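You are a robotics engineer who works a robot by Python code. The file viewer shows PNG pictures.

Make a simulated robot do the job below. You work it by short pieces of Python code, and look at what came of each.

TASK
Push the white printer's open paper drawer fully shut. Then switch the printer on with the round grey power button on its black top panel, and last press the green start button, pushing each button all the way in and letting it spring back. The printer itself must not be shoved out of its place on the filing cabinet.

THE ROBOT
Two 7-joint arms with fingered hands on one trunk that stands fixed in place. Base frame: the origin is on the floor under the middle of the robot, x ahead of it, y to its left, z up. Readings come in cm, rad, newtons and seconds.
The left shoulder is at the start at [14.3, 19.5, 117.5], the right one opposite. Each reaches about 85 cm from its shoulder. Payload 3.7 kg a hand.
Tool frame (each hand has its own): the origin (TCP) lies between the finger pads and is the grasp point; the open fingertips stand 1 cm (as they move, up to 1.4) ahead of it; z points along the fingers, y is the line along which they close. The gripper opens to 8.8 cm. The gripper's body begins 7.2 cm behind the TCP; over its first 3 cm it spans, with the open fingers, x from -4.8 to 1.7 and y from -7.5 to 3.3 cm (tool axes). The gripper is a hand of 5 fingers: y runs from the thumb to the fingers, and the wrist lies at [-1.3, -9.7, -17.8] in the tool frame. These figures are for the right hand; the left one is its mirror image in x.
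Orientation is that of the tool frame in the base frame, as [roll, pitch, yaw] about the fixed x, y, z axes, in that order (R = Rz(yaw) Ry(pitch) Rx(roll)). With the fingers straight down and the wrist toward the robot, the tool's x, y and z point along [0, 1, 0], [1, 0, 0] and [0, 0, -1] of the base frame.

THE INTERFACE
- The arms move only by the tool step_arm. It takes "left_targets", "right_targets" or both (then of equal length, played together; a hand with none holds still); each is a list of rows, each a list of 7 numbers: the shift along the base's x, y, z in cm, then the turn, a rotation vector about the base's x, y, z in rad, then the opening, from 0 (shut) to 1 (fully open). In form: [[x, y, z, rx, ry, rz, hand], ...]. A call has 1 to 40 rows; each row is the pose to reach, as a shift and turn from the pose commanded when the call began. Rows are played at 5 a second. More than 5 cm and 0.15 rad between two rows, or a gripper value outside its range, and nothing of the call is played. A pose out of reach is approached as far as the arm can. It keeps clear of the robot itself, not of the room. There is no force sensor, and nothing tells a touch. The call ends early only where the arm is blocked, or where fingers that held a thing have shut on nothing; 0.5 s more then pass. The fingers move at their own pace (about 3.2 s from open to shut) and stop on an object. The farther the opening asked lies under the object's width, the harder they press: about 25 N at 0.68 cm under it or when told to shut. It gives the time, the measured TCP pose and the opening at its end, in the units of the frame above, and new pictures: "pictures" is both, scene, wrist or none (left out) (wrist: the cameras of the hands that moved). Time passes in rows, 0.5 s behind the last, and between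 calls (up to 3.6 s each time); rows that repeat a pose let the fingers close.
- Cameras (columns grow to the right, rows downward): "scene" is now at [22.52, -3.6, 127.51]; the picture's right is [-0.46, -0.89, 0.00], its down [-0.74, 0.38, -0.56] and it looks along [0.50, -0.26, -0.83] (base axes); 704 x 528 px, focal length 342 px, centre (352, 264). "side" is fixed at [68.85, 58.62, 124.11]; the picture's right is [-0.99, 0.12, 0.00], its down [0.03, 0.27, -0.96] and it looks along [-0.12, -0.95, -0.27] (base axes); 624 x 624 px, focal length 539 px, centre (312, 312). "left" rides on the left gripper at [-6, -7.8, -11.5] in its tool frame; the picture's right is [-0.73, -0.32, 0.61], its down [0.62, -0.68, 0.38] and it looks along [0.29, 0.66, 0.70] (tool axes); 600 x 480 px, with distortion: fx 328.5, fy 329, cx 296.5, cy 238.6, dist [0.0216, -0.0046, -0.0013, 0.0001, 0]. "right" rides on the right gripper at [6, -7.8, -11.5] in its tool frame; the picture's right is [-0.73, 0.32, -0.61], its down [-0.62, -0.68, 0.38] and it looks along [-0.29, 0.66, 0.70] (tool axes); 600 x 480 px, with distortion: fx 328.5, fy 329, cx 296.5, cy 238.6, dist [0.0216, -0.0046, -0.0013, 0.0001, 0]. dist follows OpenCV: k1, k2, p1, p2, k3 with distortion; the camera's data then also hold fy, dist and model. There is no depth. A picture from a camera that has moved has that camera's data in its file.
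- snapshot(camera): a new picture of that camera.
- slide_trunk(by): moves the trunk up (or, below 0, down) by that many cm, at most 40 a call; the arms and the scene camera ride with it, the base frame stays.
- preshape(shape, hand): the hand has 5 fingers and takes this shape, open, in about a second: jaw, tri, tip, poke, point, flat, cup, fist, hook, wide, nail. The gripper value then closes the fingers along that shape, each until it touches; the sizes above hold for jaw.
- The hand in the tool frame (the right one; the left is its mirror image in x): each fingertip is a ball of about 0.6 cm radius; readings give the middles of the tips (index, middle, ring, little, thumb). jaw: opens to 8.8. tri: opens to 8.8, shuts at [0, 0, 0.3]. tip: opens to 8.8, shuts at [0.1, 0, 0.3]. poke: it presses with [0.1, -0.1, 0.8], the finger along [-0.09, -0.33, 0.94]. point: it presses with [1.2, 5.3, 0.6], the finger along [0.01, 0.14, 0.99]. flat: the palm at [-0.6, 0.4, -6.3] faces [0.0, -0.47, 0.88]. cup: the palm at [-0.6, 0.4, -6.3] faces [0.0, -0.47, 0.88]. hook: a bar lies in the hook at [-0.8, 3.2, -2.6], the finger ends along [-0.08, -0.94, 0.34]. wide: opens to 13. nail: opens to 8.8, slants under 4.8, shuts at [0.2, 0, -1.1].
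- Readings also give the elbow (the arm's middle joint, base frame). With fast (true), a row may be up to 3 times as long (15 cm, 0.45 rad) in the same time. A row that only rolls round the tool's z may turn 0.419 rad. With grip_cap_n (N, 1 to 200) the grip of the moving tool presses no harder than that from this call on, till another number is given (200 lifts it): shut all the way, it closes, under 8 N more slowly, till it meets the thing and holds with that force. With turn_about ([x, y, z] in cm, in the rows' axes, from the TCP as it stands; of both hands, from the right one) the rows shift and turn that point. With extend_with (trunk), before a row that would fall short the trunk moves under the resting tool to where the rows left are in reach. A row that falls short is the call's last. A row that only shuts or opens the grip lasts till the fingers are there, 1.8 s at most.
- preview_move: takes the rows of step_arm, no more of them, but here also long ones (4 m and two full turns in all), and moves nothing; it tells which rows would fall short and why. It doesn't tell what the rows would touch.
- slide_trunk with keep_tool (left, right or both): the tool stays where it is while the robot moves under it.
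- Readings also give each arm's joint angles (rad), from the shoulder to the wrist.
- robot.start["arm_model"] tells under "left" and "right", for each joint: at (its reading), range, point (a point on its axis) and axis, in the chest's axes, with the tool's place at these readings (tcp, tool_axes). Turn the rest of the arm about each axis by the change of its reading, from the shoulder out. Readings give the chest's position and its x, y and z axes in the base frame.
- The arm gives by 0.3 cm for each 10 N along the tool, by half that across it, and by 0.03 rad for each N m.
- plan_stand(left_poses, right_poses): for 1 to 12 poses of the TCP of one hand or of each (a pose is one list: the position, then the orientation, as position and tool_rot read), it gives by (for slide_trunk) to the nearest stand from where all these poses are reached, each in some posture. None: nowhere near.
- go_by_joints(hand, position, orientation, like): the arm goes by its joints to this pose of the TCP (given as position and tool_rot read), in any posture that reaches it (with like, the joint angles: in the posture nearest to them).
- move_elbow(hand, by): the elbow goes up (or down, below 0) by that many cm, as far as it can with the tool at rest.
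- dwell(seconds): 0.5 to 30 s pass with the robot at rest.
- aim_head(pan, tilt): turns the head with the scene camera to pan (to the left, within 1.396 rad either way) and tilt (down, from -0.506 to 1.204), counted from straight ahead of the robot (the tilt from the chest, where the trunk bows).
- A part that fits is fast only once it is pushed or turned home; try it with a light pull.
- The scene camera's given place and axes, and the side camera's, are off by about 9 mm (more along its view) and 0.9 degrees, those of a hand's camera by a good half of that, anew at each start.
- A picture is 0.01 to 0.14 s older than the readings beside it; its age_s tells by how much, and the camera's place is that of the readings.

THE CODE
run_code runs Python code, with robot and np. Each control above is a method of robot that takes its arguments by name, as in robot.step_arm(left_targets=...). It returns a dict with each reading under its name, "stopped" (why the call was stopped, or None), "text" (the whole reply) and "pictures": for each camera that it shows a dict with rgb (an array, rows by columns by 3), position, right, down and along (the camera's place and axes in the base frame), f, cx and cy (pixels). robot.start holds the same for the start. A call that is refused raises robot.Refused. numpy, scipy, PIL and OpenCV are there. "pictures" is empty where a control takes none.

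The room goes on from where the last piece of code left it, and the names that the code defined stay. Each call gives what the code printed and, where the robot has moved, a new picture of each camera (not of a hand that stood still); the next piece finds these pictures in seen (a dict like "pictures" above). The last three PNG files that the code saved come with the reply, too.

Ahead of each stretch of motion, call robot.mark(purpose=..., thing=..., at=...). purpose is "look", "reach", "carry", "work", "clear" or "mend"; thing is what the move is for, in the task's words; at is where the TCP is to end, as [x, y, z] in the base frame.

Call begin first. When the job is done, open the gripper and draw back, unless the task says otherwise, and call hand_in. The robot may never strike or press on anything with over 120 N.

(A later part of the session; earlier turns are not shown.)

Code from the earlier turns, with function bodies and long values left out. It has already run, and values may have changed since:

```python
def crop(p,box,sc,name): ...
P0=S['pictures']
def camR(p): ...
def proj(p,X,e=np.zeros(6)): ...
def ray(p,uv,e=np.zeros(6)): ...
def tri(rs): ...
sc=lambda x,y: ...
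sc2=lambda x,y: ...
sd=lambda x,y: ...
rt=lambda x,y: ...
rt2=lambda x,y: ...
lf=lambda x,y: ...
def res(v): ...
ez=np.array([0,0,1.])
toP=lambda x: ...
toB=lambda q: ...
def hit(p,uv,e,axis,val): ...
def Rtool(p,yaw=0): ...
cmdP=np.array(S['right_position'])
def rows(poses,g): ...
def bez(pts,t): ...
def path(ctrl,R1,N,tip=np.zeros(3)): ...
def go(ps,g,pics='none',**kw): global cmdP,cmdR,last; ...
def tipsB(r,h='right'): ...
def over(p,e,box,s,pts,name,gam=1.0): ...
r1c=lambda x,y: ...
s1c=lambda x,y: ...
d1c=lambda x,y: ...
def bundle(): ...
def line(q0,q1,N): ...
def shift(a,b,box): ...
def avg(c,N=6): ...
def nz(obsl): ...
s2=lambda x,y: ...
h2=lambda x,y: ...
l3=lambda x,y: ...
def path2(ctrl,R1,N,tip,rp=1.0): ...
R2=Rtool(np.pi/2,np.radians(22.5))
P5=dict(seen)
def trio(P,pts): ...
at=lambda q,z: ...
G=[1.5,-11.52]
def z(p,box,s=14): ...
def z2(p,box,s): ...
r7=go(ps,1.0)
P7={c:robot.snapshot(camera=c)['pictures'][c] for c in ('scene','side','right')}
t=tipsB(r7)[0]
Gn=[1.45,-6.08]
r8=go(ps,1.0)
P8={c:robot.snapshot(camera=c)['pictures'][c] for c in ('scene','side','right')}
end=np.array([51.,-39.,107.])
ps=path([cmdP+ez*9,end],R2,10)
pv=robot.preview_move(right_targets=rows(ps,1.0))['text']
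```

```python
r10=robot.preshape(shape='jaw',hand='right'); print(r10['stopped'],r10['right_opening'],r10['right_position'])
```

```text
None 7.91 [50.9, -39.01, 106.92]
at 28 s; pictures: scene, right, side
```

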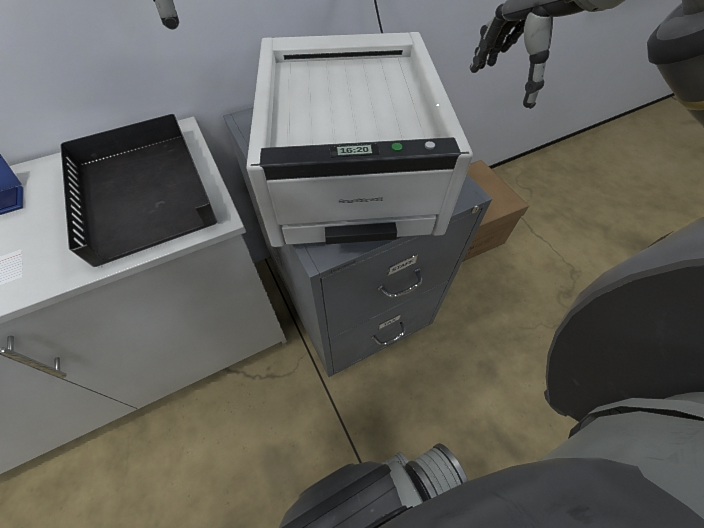

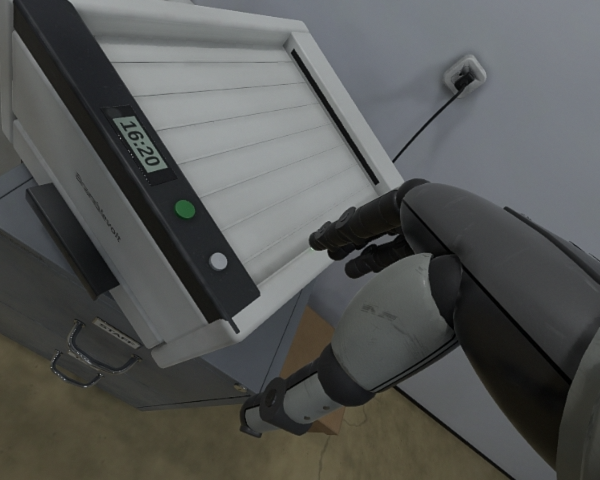

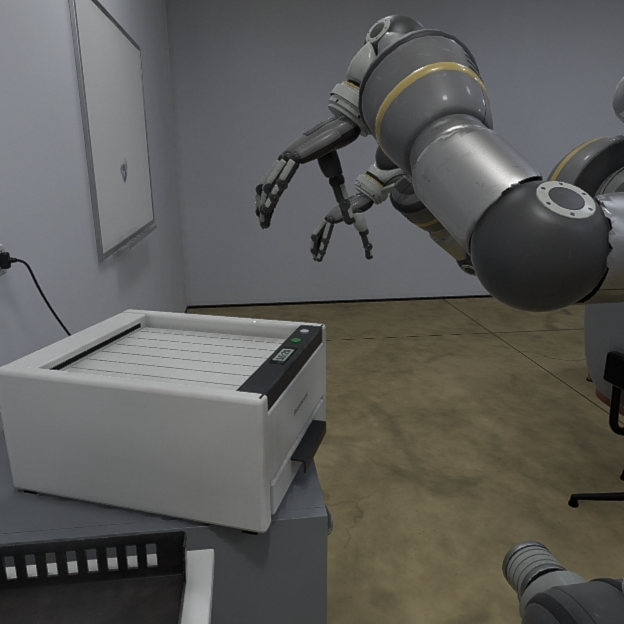

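Request:
hand_in()

```text
Handed in.
```

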